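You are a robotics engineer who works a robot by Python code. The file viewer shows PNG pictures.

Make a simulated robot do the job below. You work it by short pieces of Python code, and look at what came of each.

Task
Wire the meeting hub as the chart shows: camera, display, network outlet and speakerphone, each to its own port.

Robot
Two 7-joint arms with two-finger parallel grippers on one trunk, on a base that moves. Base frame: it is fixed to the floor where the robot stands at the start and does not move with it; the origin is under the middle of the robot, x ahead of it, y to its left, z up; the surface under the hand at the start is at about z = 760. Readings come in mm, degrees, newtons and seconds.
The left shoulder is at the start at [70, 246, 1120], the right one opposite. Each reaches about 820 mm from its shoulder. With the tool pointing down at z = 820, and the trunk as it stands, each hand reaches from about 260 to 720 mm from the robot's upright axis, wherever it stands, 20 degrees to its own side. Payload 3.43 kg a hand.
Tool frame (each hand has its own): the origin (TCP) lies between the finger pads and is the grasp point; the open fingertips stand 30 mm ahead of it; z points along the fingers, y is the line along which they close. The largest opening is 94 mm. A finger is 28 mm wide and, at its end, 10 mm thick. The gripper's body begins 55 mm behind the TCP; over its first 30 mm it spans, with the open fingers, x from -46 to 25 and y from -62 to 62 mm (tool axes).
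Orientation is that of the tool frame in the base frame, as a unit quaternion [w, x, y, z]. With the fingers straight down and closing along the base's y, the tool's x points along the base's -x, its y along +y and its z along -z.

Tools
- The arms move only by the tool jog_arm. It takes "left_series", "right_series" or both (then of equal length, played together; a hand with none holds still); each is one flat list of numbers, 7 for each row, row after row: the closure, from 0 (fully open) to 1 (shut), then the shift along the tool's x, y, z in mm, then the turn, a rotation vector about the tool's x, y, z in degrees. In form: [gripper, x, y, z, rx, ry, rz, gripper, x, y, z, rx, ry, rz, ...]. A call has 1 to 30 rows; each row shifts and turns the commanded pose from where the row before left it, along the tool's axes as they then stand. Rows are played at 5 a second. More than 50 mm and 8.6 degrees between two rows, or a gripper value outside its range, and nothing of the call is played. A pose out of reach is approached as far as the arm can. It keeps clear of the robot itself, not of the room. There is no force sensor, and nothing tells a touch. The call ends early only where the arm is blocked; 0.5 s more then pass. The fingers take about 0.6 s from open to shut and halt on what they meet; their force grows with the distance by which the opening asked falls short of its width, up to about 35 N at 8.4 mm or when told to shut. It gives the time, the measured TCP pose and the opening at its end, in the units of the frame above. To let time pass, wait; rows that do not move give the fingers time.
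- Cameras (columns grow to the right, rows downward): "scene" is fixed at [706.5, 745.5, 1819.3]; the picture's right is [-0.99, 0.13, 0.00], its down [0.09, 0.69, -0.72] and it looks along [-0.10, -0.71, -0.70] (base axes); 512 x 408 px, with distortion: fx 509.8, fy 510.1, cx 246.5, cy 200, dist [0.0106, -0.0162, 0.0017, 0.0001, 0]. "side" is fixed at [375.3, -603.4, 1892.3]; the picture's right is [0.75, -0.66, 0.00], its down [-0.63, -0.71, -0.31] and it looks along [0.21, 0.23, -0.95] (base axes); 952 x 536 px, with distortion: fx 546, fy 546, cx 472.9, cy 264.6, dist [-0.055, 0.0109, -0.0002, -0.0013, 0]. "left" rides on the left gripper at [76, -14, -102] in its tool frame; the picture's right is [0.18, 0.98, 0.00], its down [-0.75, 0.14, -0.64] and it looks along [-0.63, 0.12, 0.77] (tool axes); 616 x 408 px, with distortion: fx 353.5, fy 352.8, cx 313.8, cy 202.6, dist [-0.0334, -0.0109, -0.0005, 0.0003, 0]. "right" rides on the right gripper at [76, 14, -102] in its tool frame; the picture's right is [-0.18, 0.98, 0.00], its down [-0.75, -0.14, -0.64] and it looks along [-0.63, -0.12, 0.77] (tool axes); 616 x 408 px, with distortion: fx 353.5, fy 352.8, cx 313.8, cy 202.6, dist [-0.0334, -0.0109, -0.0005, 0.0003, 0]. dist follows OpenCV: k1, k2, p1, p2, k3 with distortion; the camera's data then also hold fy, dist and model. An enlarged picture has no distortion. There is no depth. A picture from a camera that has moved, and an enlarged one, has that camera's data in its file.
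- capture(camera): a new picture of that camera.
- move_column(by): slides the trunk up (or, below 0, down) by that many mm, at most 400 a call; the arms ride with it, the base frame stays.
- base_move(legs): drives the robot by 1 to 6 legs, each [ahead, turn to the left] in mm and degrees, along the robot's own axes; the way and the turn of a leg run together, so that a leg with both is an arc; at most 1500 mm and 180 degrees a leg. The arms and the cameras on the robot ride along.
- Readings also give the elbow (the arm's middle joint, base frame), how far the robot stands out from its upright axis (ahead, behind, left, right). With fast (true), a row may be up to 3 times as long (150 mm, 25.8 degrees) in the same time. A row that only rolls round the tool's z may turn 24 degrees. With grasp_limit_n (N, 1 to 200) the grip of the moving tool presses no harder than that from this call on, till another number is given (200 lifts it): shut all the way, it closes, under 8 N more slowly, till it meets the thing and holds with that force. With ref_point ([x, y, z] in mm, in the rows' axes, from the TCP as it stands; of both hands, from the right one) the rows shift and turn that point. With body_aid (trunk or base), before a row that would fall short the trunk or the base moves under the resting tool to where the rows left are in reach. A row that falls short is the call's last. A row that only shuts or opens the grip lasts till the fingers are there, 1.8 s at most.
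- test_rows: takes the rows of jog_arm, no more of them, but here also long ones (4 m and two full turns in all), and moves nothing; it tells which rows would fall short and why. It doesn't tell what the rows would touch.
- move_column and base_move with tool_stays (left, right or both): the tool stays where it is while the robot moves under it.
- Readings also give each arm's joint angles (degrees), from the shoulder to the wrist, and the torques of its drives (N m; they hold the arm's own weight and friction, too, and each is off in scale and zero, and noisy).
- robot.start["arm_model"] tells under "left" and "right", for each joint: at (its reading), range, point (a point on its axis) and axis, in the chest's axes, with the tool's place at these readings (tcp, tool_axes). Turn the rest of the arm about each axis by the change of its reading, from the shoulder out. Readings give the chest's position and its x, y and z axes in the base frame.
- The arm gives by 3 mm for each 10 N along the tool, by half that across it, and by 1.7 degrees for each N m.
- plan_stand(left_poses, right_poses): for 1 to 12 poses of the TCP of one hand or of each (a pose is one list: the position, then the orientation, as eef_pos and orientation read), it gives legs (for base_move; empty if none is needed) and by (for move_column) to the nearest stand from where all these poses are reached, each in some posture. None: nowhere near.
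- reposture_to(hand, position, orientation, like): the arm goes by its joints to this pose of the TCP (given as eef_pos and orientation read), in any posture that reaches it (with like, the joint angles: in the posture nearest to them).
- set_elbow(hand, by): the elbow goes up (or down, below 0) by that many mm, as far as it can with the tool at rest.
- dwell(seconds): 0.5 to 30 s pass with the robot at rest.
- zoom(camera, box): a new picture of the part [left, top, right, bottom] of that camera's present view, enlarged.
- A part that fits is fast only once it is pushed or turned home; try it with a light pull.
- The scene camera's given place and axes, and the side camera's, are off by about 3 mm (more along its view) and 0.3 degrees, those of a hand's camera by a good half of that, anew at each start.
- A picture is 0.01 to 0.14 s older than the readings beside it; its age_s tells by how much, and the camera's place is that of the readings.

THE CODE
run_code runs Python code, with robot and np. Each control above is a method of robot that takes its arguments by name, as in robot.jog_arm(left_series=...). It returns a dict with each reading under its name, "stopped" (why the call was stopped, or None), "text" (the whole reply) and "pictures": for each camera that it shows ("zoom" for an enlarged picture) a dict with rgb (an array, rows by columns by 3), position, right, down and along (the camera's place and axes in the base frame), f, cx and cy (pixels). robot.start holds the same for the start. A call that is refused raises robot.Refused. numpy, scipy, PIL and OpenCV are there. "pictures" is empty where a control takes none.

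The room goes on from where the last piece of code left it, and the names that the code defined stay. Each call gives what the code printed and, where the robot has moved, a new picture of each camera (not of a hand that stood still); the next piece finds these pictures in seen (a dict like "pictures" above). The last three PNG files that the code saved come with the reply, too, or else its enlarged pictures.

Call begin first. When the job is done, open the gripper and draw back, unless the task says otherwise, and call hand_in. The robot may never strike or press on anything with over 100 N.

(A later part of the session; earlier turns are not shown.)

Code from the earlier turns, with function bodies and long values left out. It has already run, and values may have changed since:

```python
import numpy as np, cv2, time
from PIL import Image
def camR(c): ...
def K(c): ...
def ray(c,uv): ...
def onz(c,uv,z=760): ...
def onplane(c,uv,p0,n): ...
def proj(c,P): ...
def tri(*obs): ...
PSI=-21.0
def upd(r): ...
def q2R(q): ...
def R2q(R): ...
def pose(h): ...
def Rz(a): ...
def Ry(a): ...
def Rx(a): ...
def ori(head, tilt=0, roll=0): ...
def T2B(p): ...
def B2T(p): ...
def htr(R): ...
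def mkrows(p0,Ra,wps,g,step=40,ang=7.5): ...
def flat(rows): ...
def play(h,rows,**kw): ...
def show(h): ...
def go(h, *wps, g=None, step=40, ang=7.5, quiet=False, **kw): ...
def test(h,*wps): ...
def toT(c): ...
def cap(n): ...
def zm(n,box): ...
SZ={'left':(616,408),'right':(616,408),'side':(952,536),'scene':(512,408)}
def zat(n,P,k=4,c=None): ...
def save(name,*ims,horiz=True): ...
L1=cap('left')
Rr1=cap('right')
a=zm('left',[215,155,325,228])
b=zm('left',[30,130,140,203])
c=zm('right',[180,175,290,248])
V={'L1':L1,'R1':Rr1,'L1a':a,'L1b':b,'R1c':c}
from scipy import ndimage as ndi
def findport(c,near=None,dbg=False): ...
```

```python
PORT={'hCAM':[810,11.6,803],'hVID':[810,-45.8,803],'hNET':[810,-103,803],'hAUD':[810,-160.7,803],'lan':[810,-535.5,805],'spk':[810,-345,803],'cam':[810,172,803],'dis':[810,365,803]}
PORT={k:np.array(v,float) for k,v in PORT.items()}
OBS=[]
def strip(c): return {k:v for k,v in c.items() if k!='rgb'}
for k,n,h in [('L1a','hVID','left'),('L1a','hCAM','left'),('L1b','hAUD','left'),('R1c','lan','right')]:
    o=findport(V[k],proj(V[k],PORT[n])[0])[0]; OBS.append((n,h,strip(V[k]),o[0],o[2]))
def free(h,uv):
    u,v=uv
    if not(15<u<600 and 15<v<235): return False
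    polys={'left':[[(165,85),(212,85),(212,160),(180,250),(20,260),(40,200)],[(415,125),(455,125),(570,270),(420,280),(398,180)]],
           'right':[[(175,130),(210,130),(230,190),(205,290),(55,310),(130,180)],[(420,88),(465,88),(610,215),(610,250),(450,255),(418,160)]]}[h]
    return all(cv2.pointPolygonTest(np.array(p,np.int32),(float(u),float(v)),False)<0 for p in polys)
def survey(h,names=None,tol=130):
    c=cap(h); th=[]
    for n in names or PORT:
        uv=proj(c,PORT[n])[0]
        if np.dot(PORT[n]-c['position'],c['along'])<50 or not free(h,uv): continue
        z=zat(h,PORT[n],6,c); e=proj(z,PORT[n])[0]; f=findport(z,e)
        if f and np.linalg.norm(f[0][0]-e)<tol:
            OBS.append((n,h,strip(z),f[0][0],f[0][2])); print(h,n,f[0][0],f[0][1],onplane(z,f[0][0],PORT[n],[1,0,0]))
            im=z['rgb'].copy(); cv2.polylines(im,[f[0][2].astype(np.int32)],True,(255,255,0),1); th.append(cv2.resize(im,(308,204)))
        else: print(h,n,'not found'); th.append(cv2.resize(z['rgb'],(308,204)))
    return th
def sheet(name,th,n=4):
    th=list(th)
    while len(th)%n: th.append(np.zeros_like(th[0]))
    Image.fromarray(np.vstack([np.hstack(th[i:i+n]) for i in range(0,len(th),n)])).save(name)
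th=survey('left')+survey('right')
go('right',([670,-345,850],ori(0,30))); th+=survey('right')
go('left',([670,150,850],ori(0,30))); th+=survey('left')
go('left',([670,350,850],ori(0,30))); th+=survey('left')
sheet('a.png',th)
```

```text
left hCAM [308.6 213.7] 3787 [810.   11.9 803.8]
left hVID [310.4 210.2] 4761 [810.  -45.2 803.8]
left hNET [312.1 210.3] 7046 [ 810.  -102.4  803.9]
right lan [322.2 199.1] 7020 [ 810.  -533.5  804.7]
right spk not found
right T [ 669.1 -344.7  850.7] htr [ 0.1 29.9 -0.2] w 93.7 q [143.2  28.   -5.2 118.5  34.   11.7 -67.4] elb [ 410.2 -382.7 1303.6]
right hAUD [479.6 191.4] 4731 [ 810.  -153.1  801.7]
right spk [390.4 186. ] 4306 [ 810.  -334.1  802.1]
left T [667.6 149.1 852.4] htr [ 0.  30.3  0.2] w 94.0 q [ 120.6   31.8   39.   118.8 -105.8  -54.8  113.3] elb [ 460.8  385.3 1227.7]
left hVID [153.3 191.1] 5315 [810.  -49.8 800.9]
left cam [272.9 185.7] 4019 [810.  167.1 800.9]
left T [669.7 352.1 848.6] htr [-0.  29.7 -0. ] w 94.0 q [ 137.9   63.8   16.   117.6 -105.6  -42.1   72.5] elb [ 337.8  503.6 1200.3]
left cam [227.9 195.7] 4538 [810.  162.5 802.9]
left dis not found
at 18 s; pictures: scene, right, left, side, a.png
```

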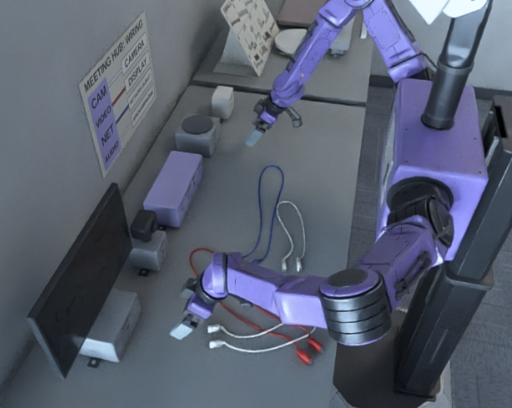

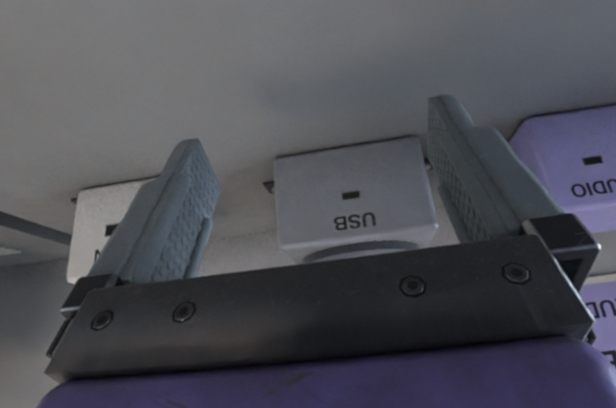

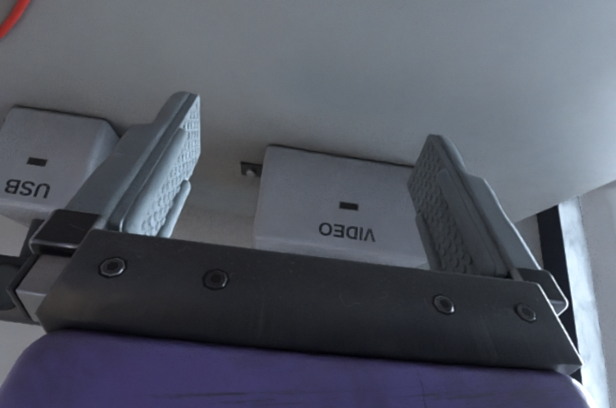

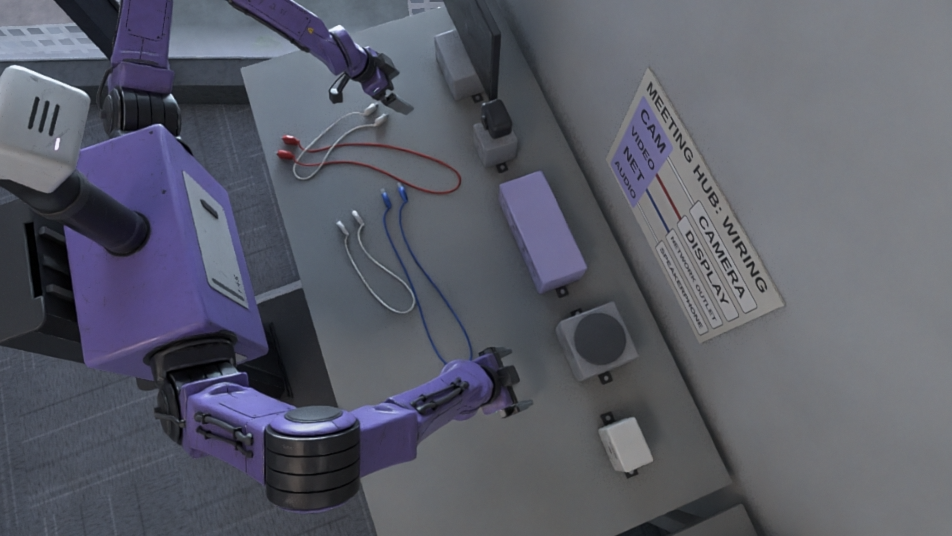

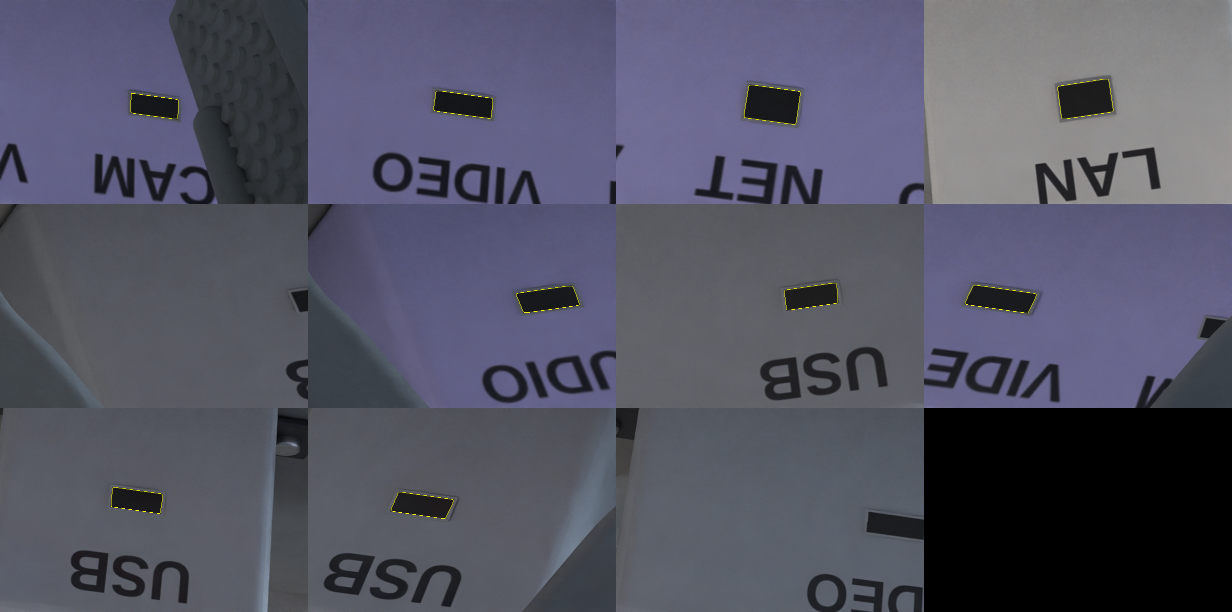

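```python
def retri():
    for n in PORT:
        ob=[(o[2],o[3]) for o in OBS if o[0]==n]
        if len(ob)>=2:
            p,res=tri(*ob); PORT[n]=p; print(n,p,res)
retri()
PORT['dis']=onplane(toT(seen['left']),(349,206),[803,0,0],[1,0,0]); PORT['spk']=np.array([803,-334,804.]); PORT['lan']=np.array([803,-533.5,806.])
th=survey('left')
go('left',([700,320,850],ori(30,20))); th+=survey('left')
go('left',([710,230,850],ori(-30,15))); th+=survey('left')
go('right',([700,-460,850],ori(-30,20))); th+=survey('right')
go('right',([700,-400,850],ori(30,15))); th+=survey('right')
retri()
sheet('a.png',th)
```

```text
hCAM [808.4  11.4 803.9] [0.5, 0.5]
hVID [805.2 -45.7 804.4] [0.6, 1.1, 1.5]
hAUD [ 803.9 -157.5  804.9] [0.8, 0.8]
lan [ 804.5 -533.4  807.3] [0.5, 0.5]
cam [804.1 166.3 804.2] [0.9, 0.9]
left cam [228.1 212.7] 4535 [804.1 166.6 805.1]
left dis [305.  206.8] 4651 [803.  397.  804.9]
left T [700.7 320.6 850.7] htr [30.4 19.9 -0. ] w 94.0 q [127.2  42.4  26.1 105.3 -79.8 -54.2 101.5] elb [ 424.2  434.9 1234.5]
left dis [297.3 189.5] 3881 [803.  395.3 803.2]
left T [709.4 229.7 850.8] htr [-30.4  15.2  -0.1] w 94.0 q [115.6  44.6  42.6 100.5 -66.6 -52.3  30.8] elb [ 438.1  438.  1196.3]
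left cam [298.9 209.6] 4097 [804.1 165.3 804.6]
right T [ 701.2 -460.7  851.1] htr [-30.1  20.    0.4] w 93.7 q [127.1   2.5 -28.3  96.7  58.7 -23.8 -27.4] elb [ 478.3 -271.  1273. ]
right lan not found
right T [ 698.  -401.2  848.2] htr [29.8 14.8  0. ] w 93.7 q [132.   14.4 -17.9  94.1  40.8 -35.8 -69.2] elb [ 458.1 -327.2 1285.1]
right lan [189.7 215.5] 12199 [ 803.  -531.6  807.2]
hCAM [808.4  11.4 803.9] [0.5, 0.5]
hVID [805.2 -45.7 804.4] [0.6, 1.1, 1.5]
hAUD [ 803.9 -157.5  804.9] [0.8, 0.8]
lan [ 804.8 -533.   806.9] [1.0, 0.3, 1.0]
cam [804.  166.1 804.5] [1.3, 0.6, 0.6, 0.7]
dis [805.1 397.2 803. ] [1.1, 1.1]
at 25 s; pictures: scene, right, left, side, a.png
```

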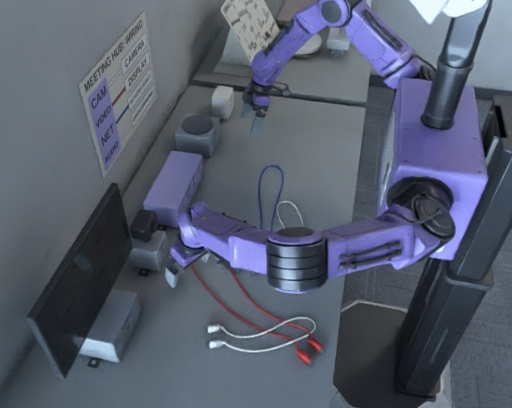

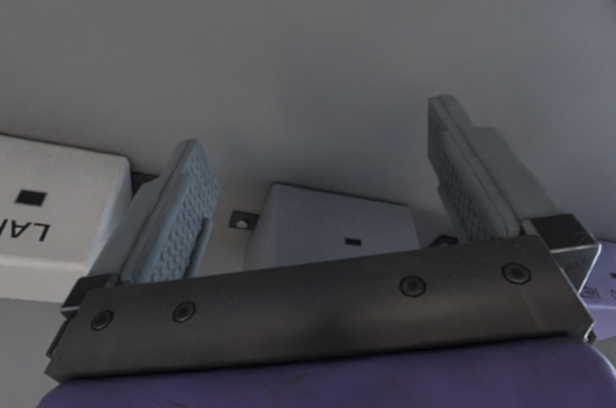

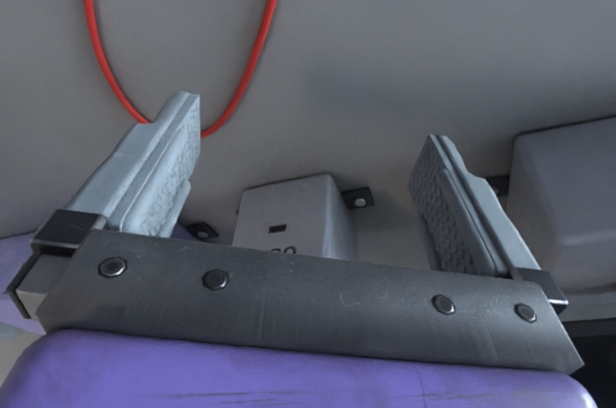

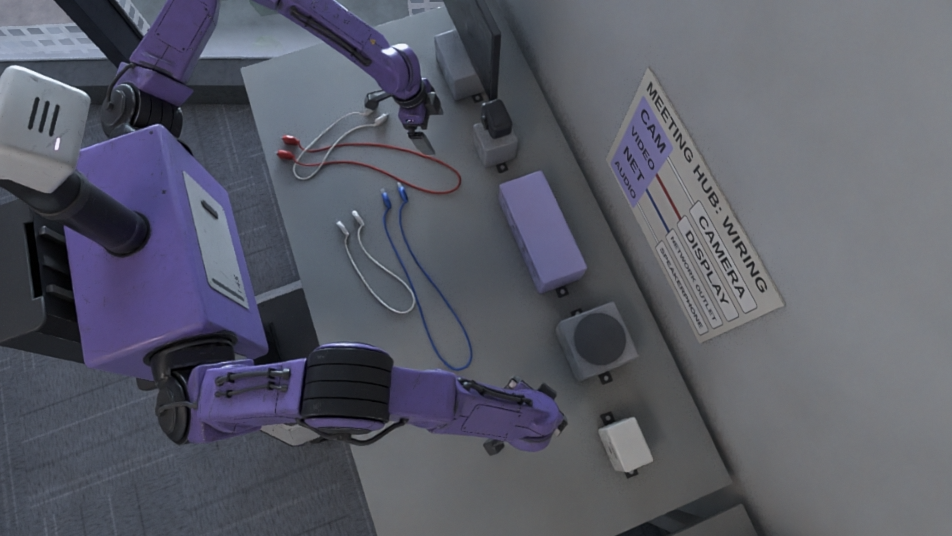

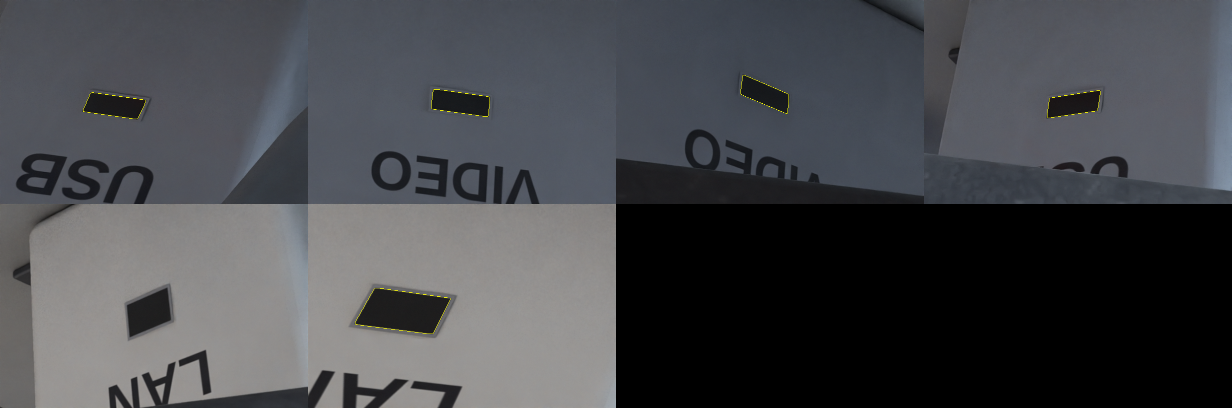

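```python
def findport(c,near=None,dbg=False):
    g=cv2.GaussianBlur(c['rgb'].astype(np.float32).mean(2),(0,0),1.2)
    lo=np.percentile(g,0.3); bg=np.median(g); m=g<lo+0.42*(bg-lo)
    lab,n=ndi.label(m); out=[]
    for i in range(1,n+1):
        mm=(lab==i).astype(np.uint8); A=mm.sum()
        if A<300 or A>60000: continue
        ys,xs=np.nonzero(mm)
        if xs.min()==0 or ys.min()==0 or xs.max()==g.shape[1]-1 or ys.max()==g.shape[0]-1: continue
        hull=cv2.convexHull(np.c_[xs,ys].astype(np.int32))
        if A/ (cv2.contourArea(hull)+1)<0.93: continue
        if (xs.max()-xs.min())<(ys.max()-ys.min())*0.6: continue
        out.append((np.array([xs.mean(),ys.mean()]),A,hull[:,0,:]))
    if near is not None: out.sort(key=lambda o:np.linalg.norm(o[0]-near))
    return out
def rect(c,p0,e1,e2,w,h,s=8,grid=10):
    # view of the plane through p0; e1 to the right, e2 up; w,h in mm
    e1=np.array(e1,float);e2=np.array(e2,float);p0=np.array(p0,float)
    a=(np.arange(int(w*s))-w*s/2)/s; b=-(np.arange(int(h*s))-h*s/2)/s
    A,B=np.meshgrid(a,b); P=p0+A[...,None]*e1+B[...,None]*e2
    q=(P-c['position'])@camR(c); x=q[...,0]/q[...,2]; y=q[...,1]/q[...,2]
    if 'dist' in c:
        k1,k2,p1,p2,k3=c['dist']; r2=x*x+y*y; f=1+k1*r2+k2*r2*r2
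        x,y=x*f+2*p1*x*y+p2*(r2+2*x*x), y*f+p1*(r2+2*y*y)+2*p2*x*y
    im=cv2.remap(c['rgb'],(c['f']*x+c['cx']).astype(np.float32),(c.get('fy',c['f'])*y+c['cy']).astype(np.float32),cv2.INTER_CUBIC)
    if grid:
        for i in np.arange(-(w//2//grid)*grid,w/2,grid):
            for j in np.arange(-(h//2//grid)*grid,h/2,grid):
                cv2.drawMarker(im,(int(round((i+w/2)*s)),int(round((h/2-j)*s))),(255,0,0) if i==0 and j==0 else (255,255,0),cv2.MARKER_CROSS,5,1)
    return im
def bright(im,g=0.7):
    im=im['rgb'] if isinstance(im,dict) else im
    return (255*(im/255.)**g).astype(np.uint8)
survey('right',['spk'])
go('right',([700,-250,860],ori(-30,15))); survey('right')
go('right',([680,-200,880],ori(30,15))); survey('right')
go('right',([560,-350,950],ori(0,0)))
go('left',([610,375,840],ori(0,0)))
c=cap('left'); a=zat('left',[600,356,767],5,c); b=zat('left',[604,392,767],5,c)
retri()
```

```text
right T [ 700.3 -248.4  859.8] htr [-29.9  15.3  -0.1] w 93.7 q [136.3  -8.9  -2.7 103.7   4.1 -23.2  42.6] elb [ 449.5 -198.8 1305.1]
right hAUD [331.  210.4] 8853 [ 803.9 -158.1  804.9]
right T [ 680.9 -200.2  880.6] htr [30.2 15.   0.2] w 93.7 q [140.1  15.   12.  109.3 -24.4 -25.5   1.9] elb [ 435.3 -313.9 1316.6]
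right hVID [324.7 219. ] 2541 [805.2 -42.9 806.1]
right hNET [349.8 210.8] 4392 [810.  -96.4 803. ]
right hAUD [316.9 224.7] 3432 [ 803.9 -156.3  807.6]
right spk [323.1 246.5] 5182 [ 803.  -331.6  809.2]
right T [ 559.2 -349.5  950.5] htr [ 0.  -0.1 -0.2] w 93.7 q [166.9  18.5 -12.6 124.6 -11.  -46.9  13.5] elb [ 322.4 -342.9 1375.9]
left T [609.9 374.8 839.8] htr [0.  0.1 0. ] w 94.0 q [133.9  64.2  22.8 109.4 -61.1 -70.5  51.2] elb [ 346.6  502.8 1191.6]
hCAM [808.4  11.4 803.9] [0.5, 0.5]
hVID [803.7 -45.1 805.6] [0.0, 1.4, 2.0, 1.8]
hNET [ 801.9 -101.7  807.8] [0.9, 0.9]
hAUD [ 804.1 -157.3  805.5] [0.4, 1.4, 1.0, 2.1]
lan [ 804.8 -533.   806.9] [1.0, 0.3, 1.0]
spk [ 811.3 -334.7  802.4] [1.0, 1.0]
cam [804.  166.1 804.5] [1.3, 0.6, 0.6, 0.7]
dis [805.1 397.2 803. ] [1.1, 1.1]
at 35 s; pictures: scene, right, left, side, 071_zoom.png, 075_zoom.png, 076_zoom.png
```

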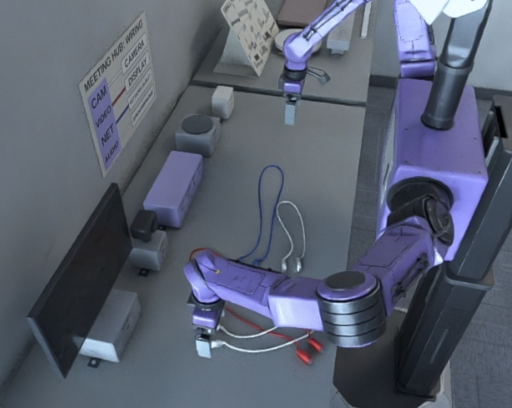

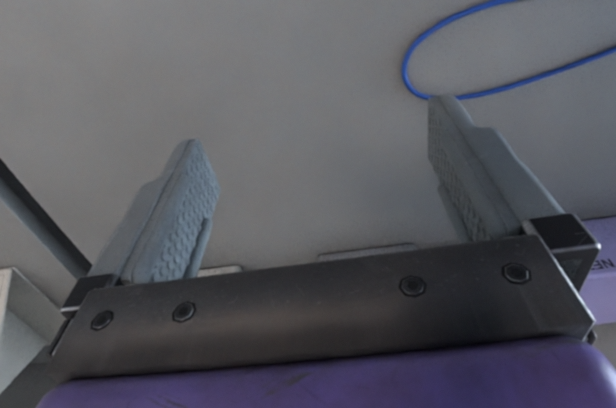

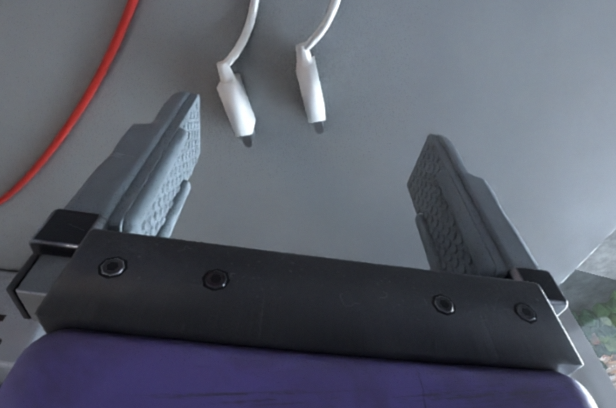

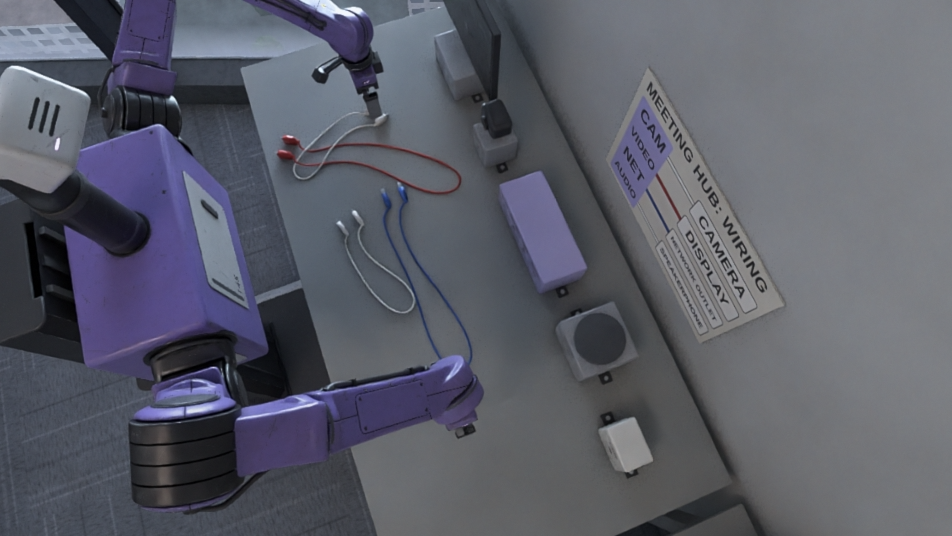

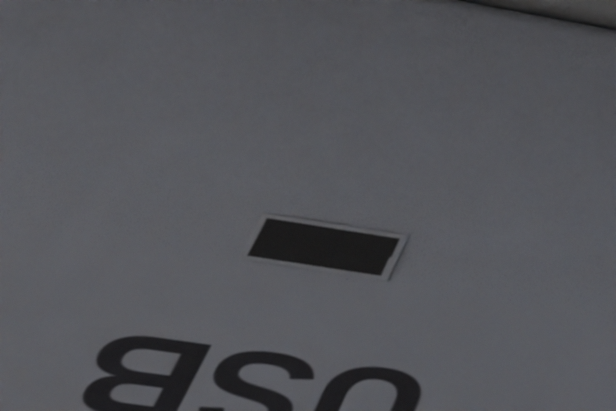

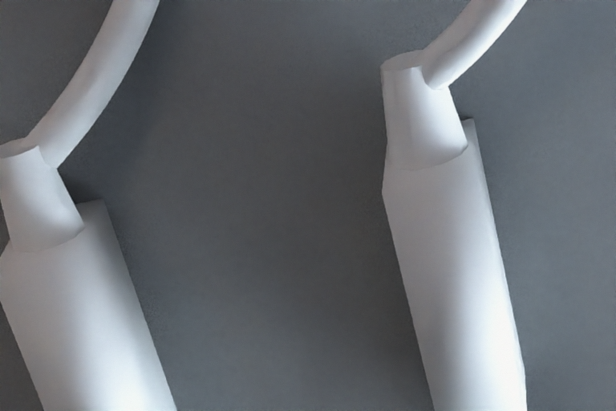

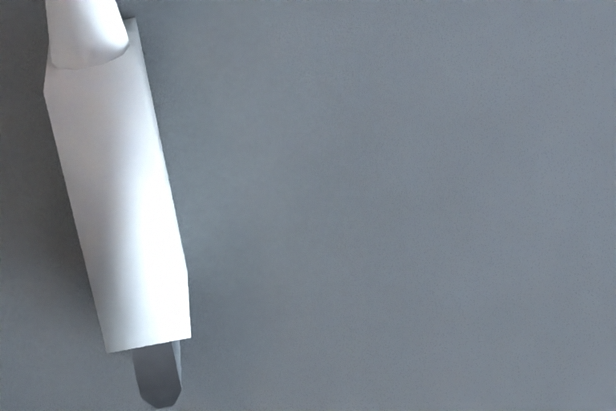

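```python
c0=cap('left'); V['wA0']=zm('left',[190,30,370,160])
test('left',([600,400,840],ori(-70,15)))
go('left',([610,400,830],ori(-70,15)))
c=cap('left'); V['wA1']=zat('left',[604,374,769],3,c)
```

```text
every row is in reach
left T [609.5 399.5 830.3] htr [-70.   14.9   0.1] w 94.0 q [128.7  80.5  30.3 105.2 -57.7 -68.6 -35.8] elb [ 293.7  530.4 1140.2]
at 37 s; pictures: scene, left, side, 079_zoom.png, 083_zoom.png
```

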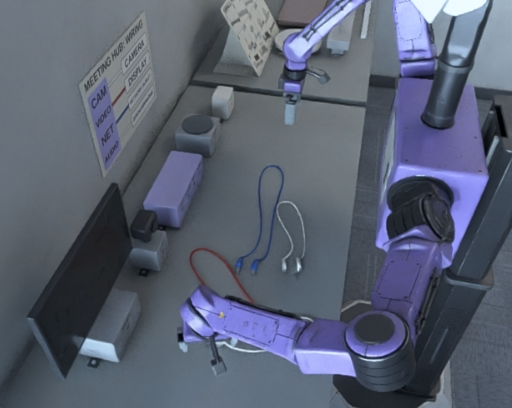

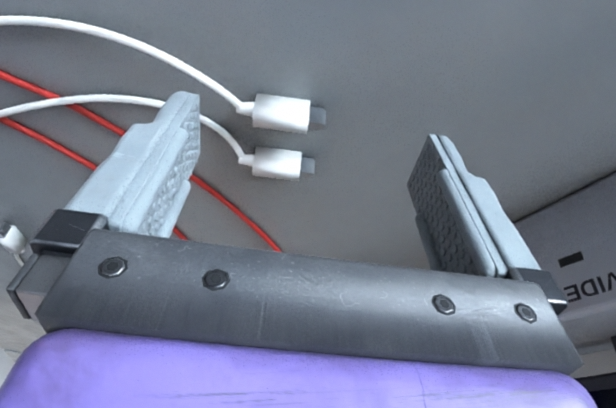

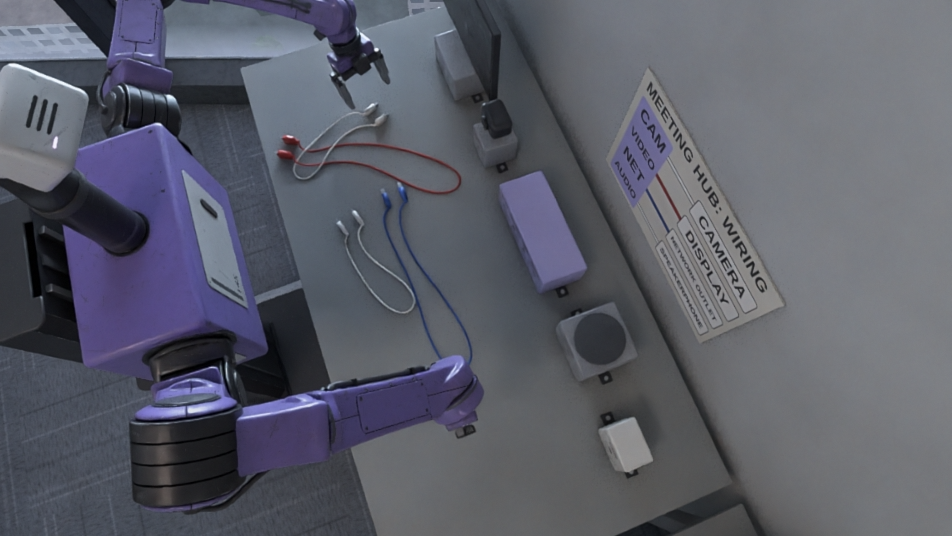

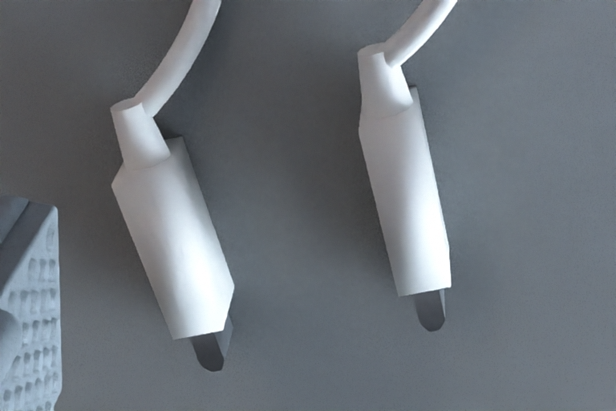

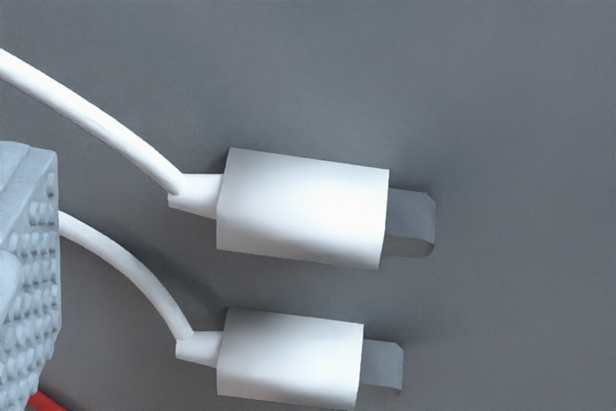

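```python
go('left',([560,390,880],ori(-30,0)),([420,360,840],ori(-30,0)))
c=cap('left'); V['r0']=zat('left',[398,345,772],2.5,c)
test('left',([400,370,835],ori(-100,10)))
```

```text
left T [439.2 363.4 844.6] htr [-29.8  -0.2   0.1] w 94.0 q [ 127.7  121.7   38.7  143.8  -76.2 -117.    38.8] elb [ 135.2  500.2 1022.6]
left hand would fall short: row 1, 2 (row 1: joint 4 at its end (1 is at the shoulder); short by 16.0 mm and 25.0 degrees; another posture of the arm reaches the last pose; with body_aid the robot looks for a place from which the rows are in reach)
at 40 s; pictures: scene, left, side, 087_zoom.png
```

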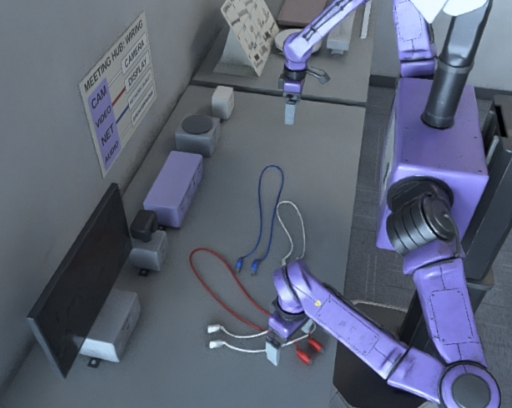

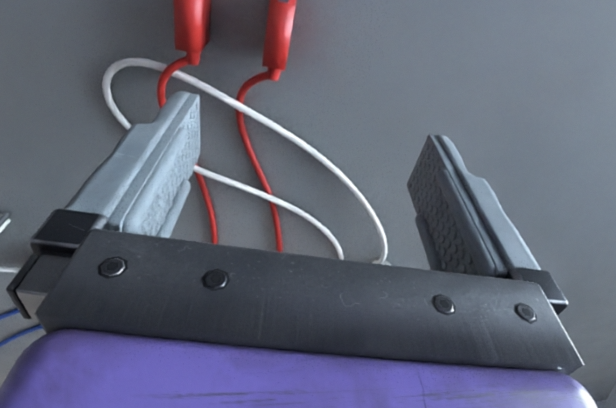

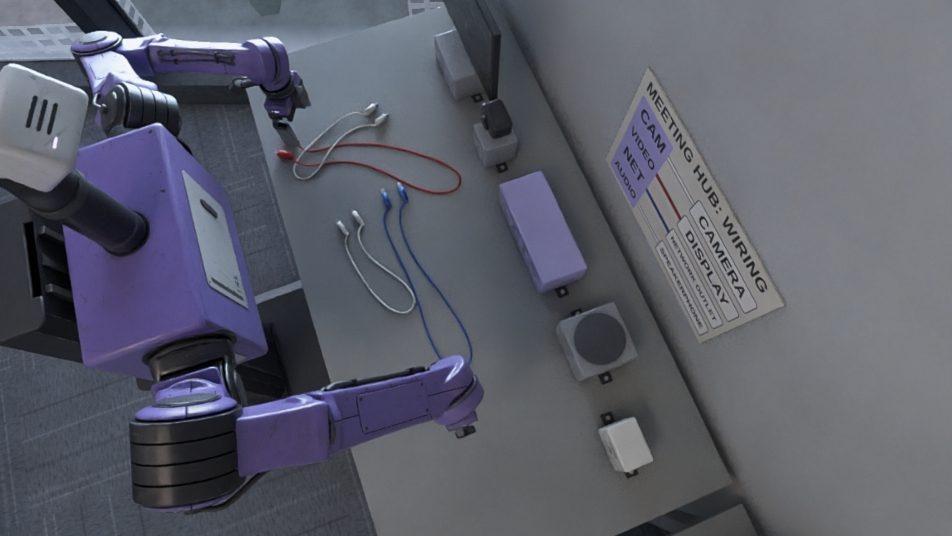

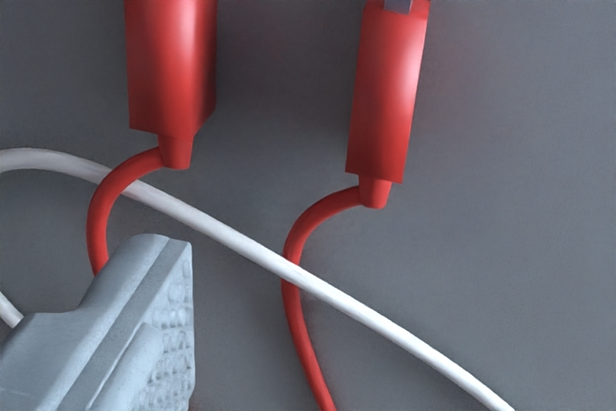

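```python
r=upd(robot.move_column(by=100)); show('left');show('right')
go('left',([400,380,850],ori(-30,0)))
c=cap('left'); V['r0']=zat('left',[398,345,772],2.5,c)
test('left',([400,370,835],ori(-100,10)))
test('left',([380,320,835],ori(50,10)))
```

```text
left T [438.  364.2 945.3] htr [-29.9  -0.4   0.1] w 94.0 q [ 127.8  121.8   38.9  143.9  -75.7 -117.4   39. ] elb [ 133.5  501.8 1115.6]
right T [ 559.8 -351.4 1050.5] htr [ 0.  -0.1 -0.1] w 93.7 q [167.   18.8 -12.6 124.7 -11.4 -47.   13.8] elb [ 324.  -344.4 1478.8]
left T [399.6 378.4 849.6] htr [-29.8   0.1  -0.5] w 94.0 q [ 120.9  132.5   28.1  138.  -100.9  -99.4   20.1] elb [  83.5  467.9 1101.6]
every row is in reach
left hand would fall short: row 2 (row 2: joint 4 at its end (1 is at the shoulder); short by 26.0 mm and 32.0 degrees; no clear posture reaches the last pose from here; it does with the base -100.0 mm ahead and 0.0 to the left; it does with the tool turned by [-14.0, 4.0, -2.0] degrees about the base axes; with body_aid the robot looks for a place from which the rows are in reach)
at 43 s; pictures: scene, right, left, side, 093_zoom.png
```

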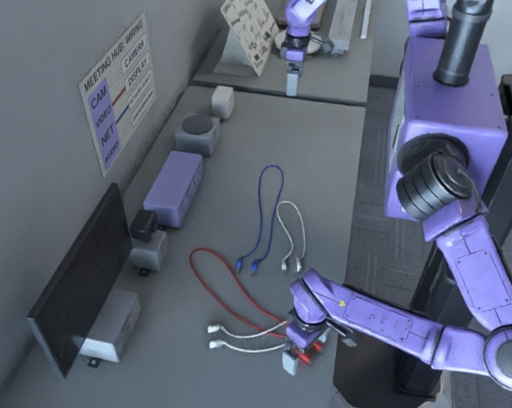

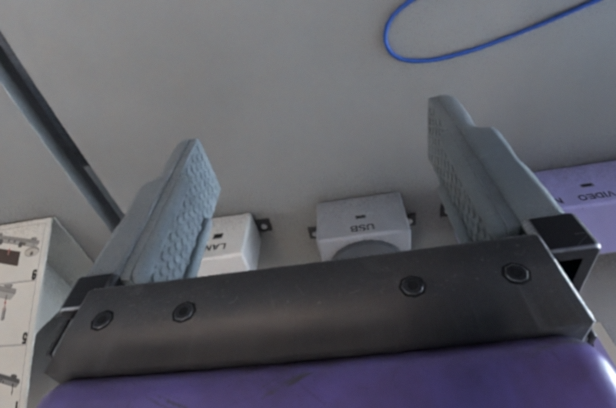

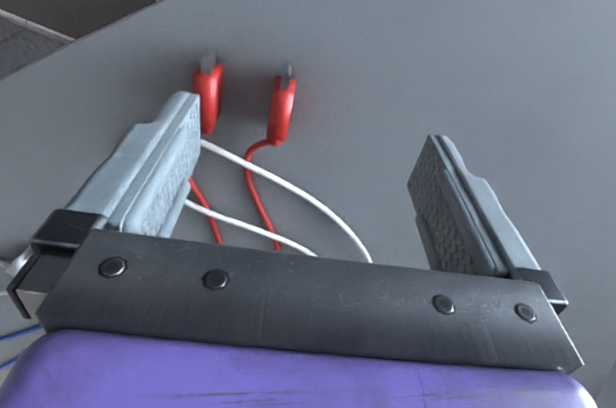

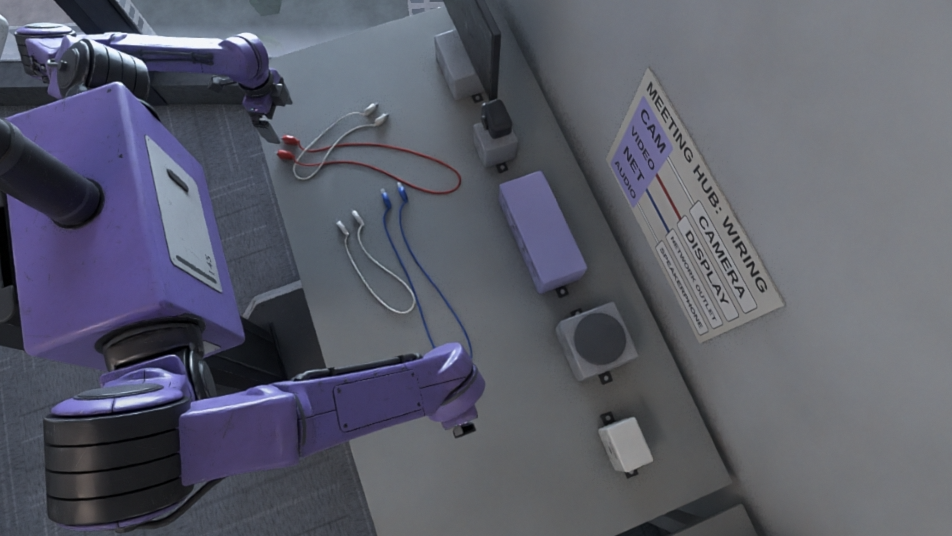

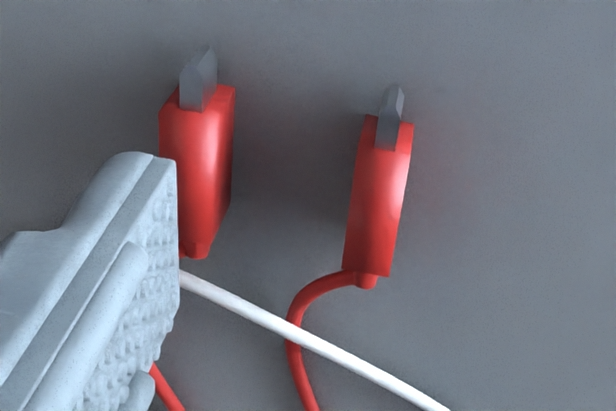

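```python
go('left',([405,375,835],ori(-105,15)))
c=cap('left'); V['r1']=zat('left',[390,352,772],3,c)
go('left',([480,250,900],ori(-40,5)),([500,130,850],ori(0,10)))
c=cap('left'); V['b0']=zat('left',[460,110,772],2.5,c)
go('left',([590,135,845],ori(0,10)))
c=cap('left'); V['b1']=zat('left',[585,135,772],2.5,c)
```

```text
left T [406.  373.1 835.3] htr [-105.2   14.6    0.3] w 94.0 q [121.2 128.   29.8 129.3 -84.4 -92.6 -65.3] elb [  95.7  483.4 1109.8]
left T [499.7 132.2 849.9] htr [ 0.2 10.  -0. ] w 94.0 q [ 101.4   34.6   43.   130.2 -105.4  -65.1  123.2] elb [ 479.8  394.9 1243.5]
left T [591.1 134.3 846.2] htr [ 0.1  9.9 -0.1] w 94.0 q [ 99.8  32.6  46.5 113.3 -94.9 -59.1 103.9] elb [ 484.4  387.1 1242.2]
at 51 s; pictures: scene, left, side, 099_zoom.png, 102_zoom.png, 105_zoom.png
```

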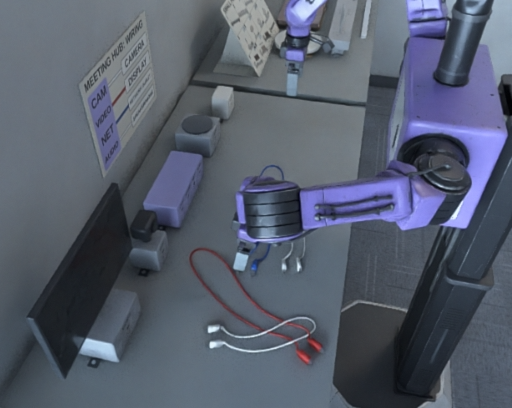

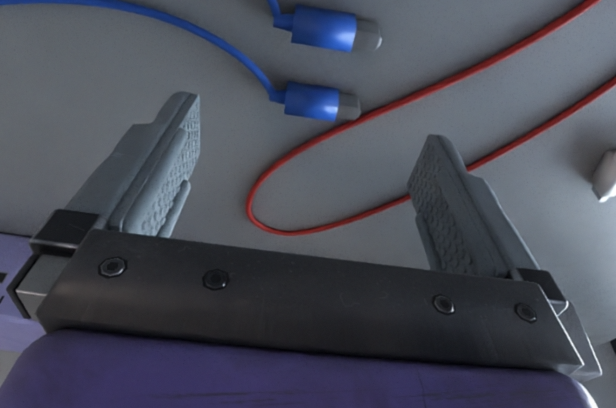

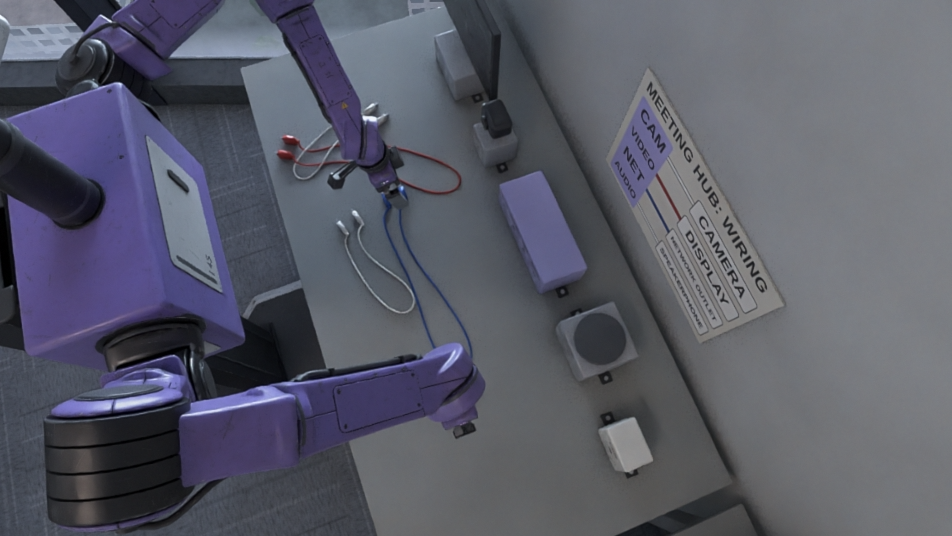

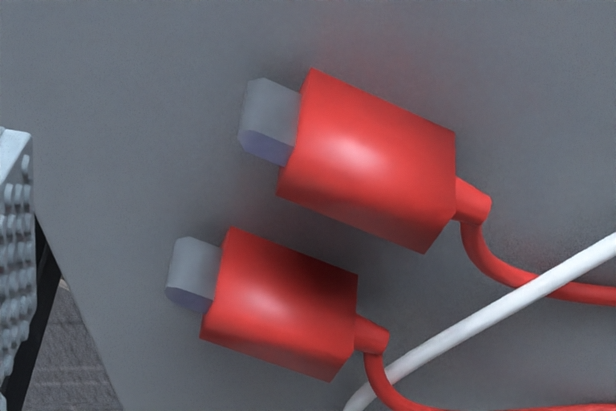

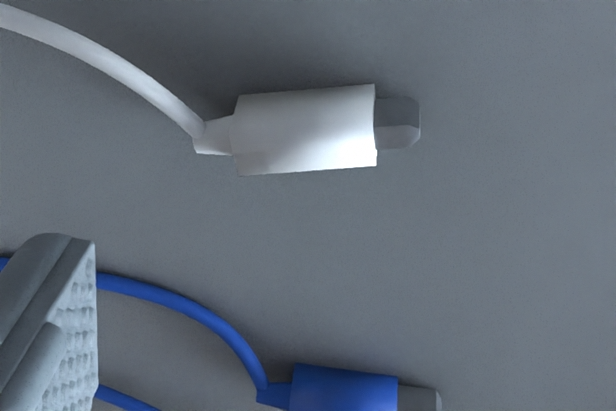

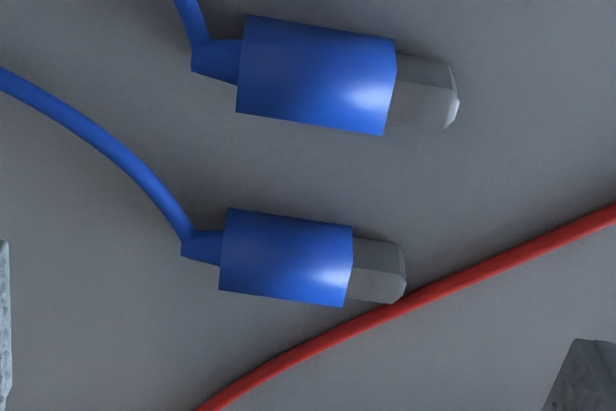

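```python
from scipy.optimize import least_squares
for n,h,c,uv,hull in OBS:
    P=np.array([onplane(c,p,[804.5,0,0],[1,0,0]) for p in hull.astype(float)])
    (cx,cy),(a,b),t=cv2.minAreaRect(P[:,1:].astype(np.float32))
    print(n,h,round(cx,1),round(cy,1),round(max(a,b),1),round(min(a,b),1),round((t+45)%90-45,1))
c=V['wA1']
A=onz(c,(231,148));B=onz(c,(389,169));print(A,B,np.linalg.norm(A-B))
print(tri((c,(389,169)),(V['wA0'],(451,250))))
print('top far front',tri((c,(378,269)),(V['wA0'],(398,296))))
print('top far rear',tri((c,(216,248)),(V['wA0'],(360,122))))
print('bottom near rear',tri((c,(231,148)),(V['wA0'],(416,87))))
print('tip',tri((c,(434,247)),(V['wA0'],(432,331))))
c=V['r1']
A=onz(c,(311,68));B=onz(c,(456,132));print('red',A,B,np.linalg.norm(A-B))
print(tri((c,(277,197)),(V['r0'],(364,148))),tri((c,(427,253)),(V['r0'],(343,270))))
c=V['b1']
A=onz(c,(247,15));B=onz(c,(393,38));print('blue',A,B,np.linalg.norm(A-B))
c=V['b0']
A=onz(c,(239,95));B=onz(c,(375,84));print('wB',A,B,np.linalg.norm(A-B))
```

```text
hVID left -45.1 805.2 15.4 5.8 -0.2
hCAM left 11.2 804.9 13.4 5.8 -0.2
hAUD left -157.6 805.6 13.4 5.7 -0.3
lan right -533.3 807.9 13.1 9.1 -0.4
hCAM left 9.7 805.8 13.3 5.7 -0.2
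hVID left -46.2 805.9 15.3 5.7 0.1
hNET left -102.2 806.0 13.0 9.1 -0.1
lan right -533.4 806.7 13.3 9.2 -0.5
hAUD right -156.9 803.8 13.4 5.7 -0.1
spk right -334.0 804.2 13.3 5.6 -0.2
hVID left -45.8 803.1 15.3 5.7 0.0
cam left 166.5 803.0 13.3 5.6 0.0
cam left 166.3 805.0 13.3 5.6 -0.2
cam left 166.4 805.0 13.3 5.6 -0.1
dis left 397.4 804.3 15.4 5.7 -0.2
dis left 396.6 802.3 15.3 5.6 -0.2
cam left 165.0 804.3 13.2 5.6 0.0
lan right -532.2 806.2 13.1 9.2 -0.2
hAUD right -158.1 804.5 13.4 5.7 -0.1
hVID right -43.4 806.5 15.3 5.5 -0.1
hNET right -99.8 806.9 13.1 9.1 -0.3
hAUD right -156.0 807.2 13.4 5.7 -0.3
spk right -332.1 808.1 13.2 5.5 -0.3
[589.5 370.9 760. ] [614.9 381.8 760. ] 27.617190309473422
(array([615.5, 382.5, 761.5]), [1.0, 1.0])
top far front (array([618.9, 373.6, 776.2]), [0.7, 0.7])
top far rear (array([592.5, 362.9, 776. ]), [0.0, 0.0])
bottom near rear (array([590. , 371.3, 760.7]), [0.6, 0.6])
tip (array([625.8, 380.8, 773.3]), [0.7, 0.7])
red [392.1 371.6 760. ] [416.1 357.5 760. ] 27.90231178179916
(array([386.4, 363.4, 781.4]), [0.9, 0.9]) (array([410.7, 348. , 780.2]), [0.1, 0.1])
blue [562.6 118.7 760. ] [561.2 146.3 760. ] 27.653184314239947
wB [494.1  98.8 760. ] [486.4 125.7 760. ] 28.05964736358541
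at 51 s; pictures: none, as the robot has not moved
```

```python
go('left',([600,100,850],ori(0,0)),g=0.8)
test('right',([600,-60,860],ori(90,35)))
go('right',([600,-200,950],ori(45,20)),([600,-50,860],ori(90,35)))
c=cap('right'); V['f0']=zat('right',[600,100,845],2.5,c)
c=cap('left'); V['f1']=zat('left',[600,100,830],2.5,c)
FP=pose('left')
```

```text
left T [599.1  98.5 849.2] htr [ 0.  -0.1 -0. ] w 19.0 q [ 97.9  25.3  50.6 102.7 -73.5 -62.3  91.7] elb [ 502.5  352.8 1239. ]
every row is in reach
right T [601.3 -51.8 862.2] htr [90.2 35.1 -0.2] w 93.7 q [ 99.1  32.9  44.3 104.7 -50.1 -22.  -47.1] elb [ 487.  -382.7 1238. ]
at 56 s; pictures: scene, right, left, side, 111_zoom.png, 113_zoom.png
```

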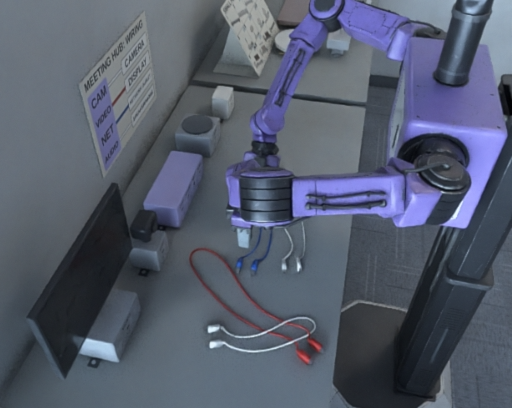

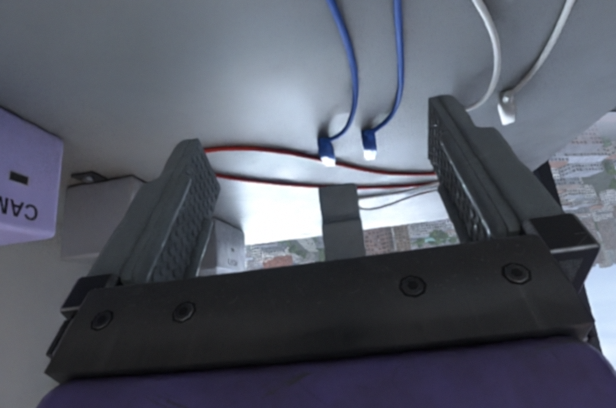

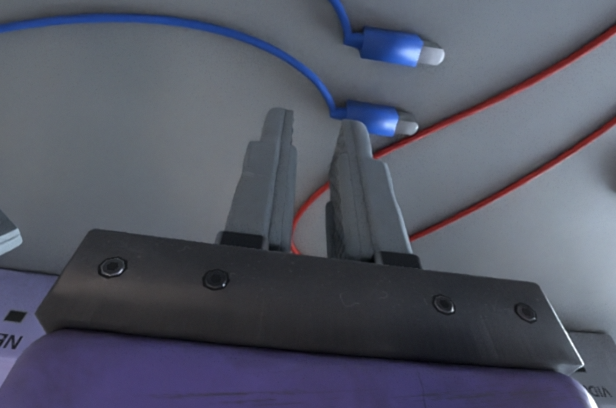

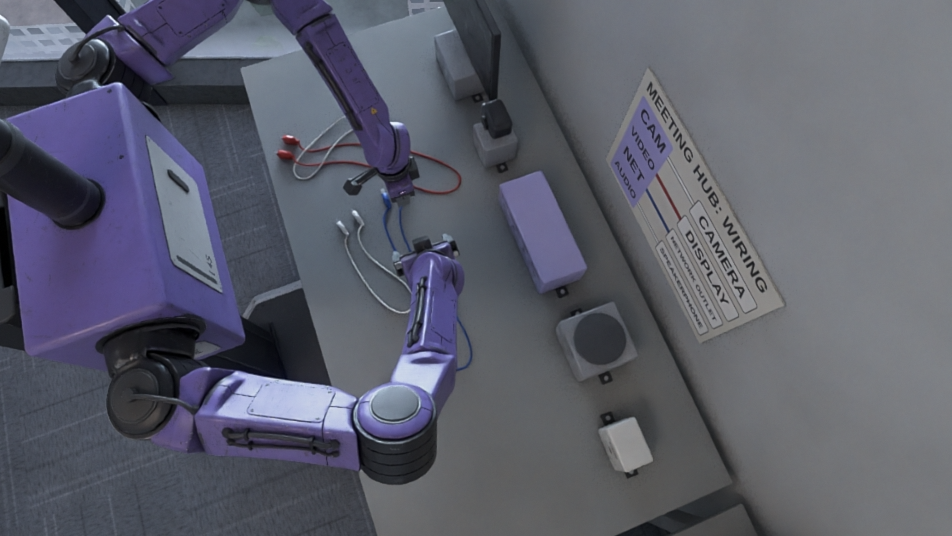

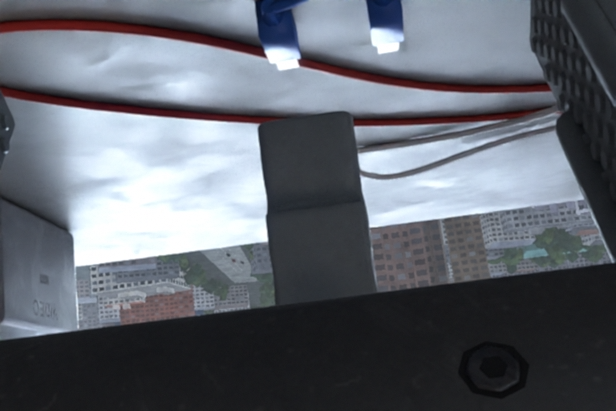

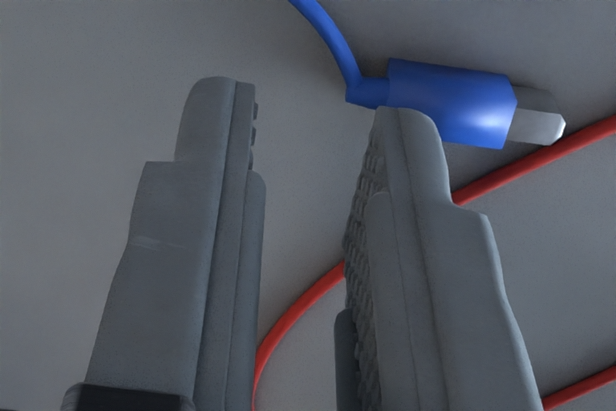

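```python
def tp(h):
    p,R=pose(h); return B2T(p),Rz(-PSI)@R
def camtool(c,h):
    p,R=tp(h); c=dict(c); c['position']=R.T@(c['position']-p)
    for k in('right','down','along'): c[k]=R.T@c[k]
    return c
c=camtool(V['f0'],'left')
for uv in [(259,124),(352,111),(268,214),(362,202)]: print(onplane(c,uv,[0,-14,0],[0,1,0]))
c=camtool(V['f1'],'left'); print(c['position'])
for uv in [(254,84),(377,107),(195,80),(435,118),(146,162),(175,161),(487,215)]: print(onplane(c,uv,[14,0,0],[1,0,0]))
c=V['wA0']
A1=[onz(c,(364,121),776),onz(c,(409,107),776),onz(c,(398,296),776),onz(c,(451,288),776)]
A2=[onz(c,(122,168),776),onz(c,(171,156),776),onz(c,(174,338),776),onz(c,(224,330),776)]
for A in (A1,A2):
    A=np.array(A); d=A[2:].mean(0)-A[:2].mean(0); print(A.mean(0),np.degrees(np.arctan2(d[1],d[0])),np.linalg.norm(d),np.linalg.norm(A[2]-A[3]))
go('right',([600,-200,950],ori(45,20)),([560,-300,950],ori(20,10)))
go('left',([604,300,860],ori(15,0)),([604,372,830],ori(23,0)),g=0.72)
c=cap('left'); z=zat('left',[604,372,776],3,c)
```

```text
[-11.6 -14.   28. ]
[ 17. -14.  28.]
[-11.9 -14.   -0.3]
[ 16.2 -14.   -0.4]
[  77.1  -13.8 -103.6]
[ 14.  -10.8  29.8]
[14.   9.8 29.4]
[ 14.  -20.2  27.5]
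[14.  19.7 29.1]
[ 14.  -24.2   0.4]
[ 14.  -20.4   1.9]
[14.  24.1  1.2]
[604.4 372.2 776. ] 21.948532995805696 29.828776805780265 8.975870217046
[618.8 336.3 776. ] 18.82520363606751 30.18616300758407 8.927496882001336
right T [ 558.3 -298.   949.4] htr [20.1 10.   0.3] w 93.7 q [150.7  18.4  -7.7 131.5 -31.8 -11.7   0.2] elb [ 392.9 -342.  1440.9]
left T [604.8 372.3 828.4] htr [22.8 -0.  -0.1] w 25.6 q [103.4  63.5  39.1 101.1 -75.4 -59.3  73.8] elb [ 374.5  499.7 1231.3]
at 61 s; pictures: scene, right, left, side, 118_zoom.png
```

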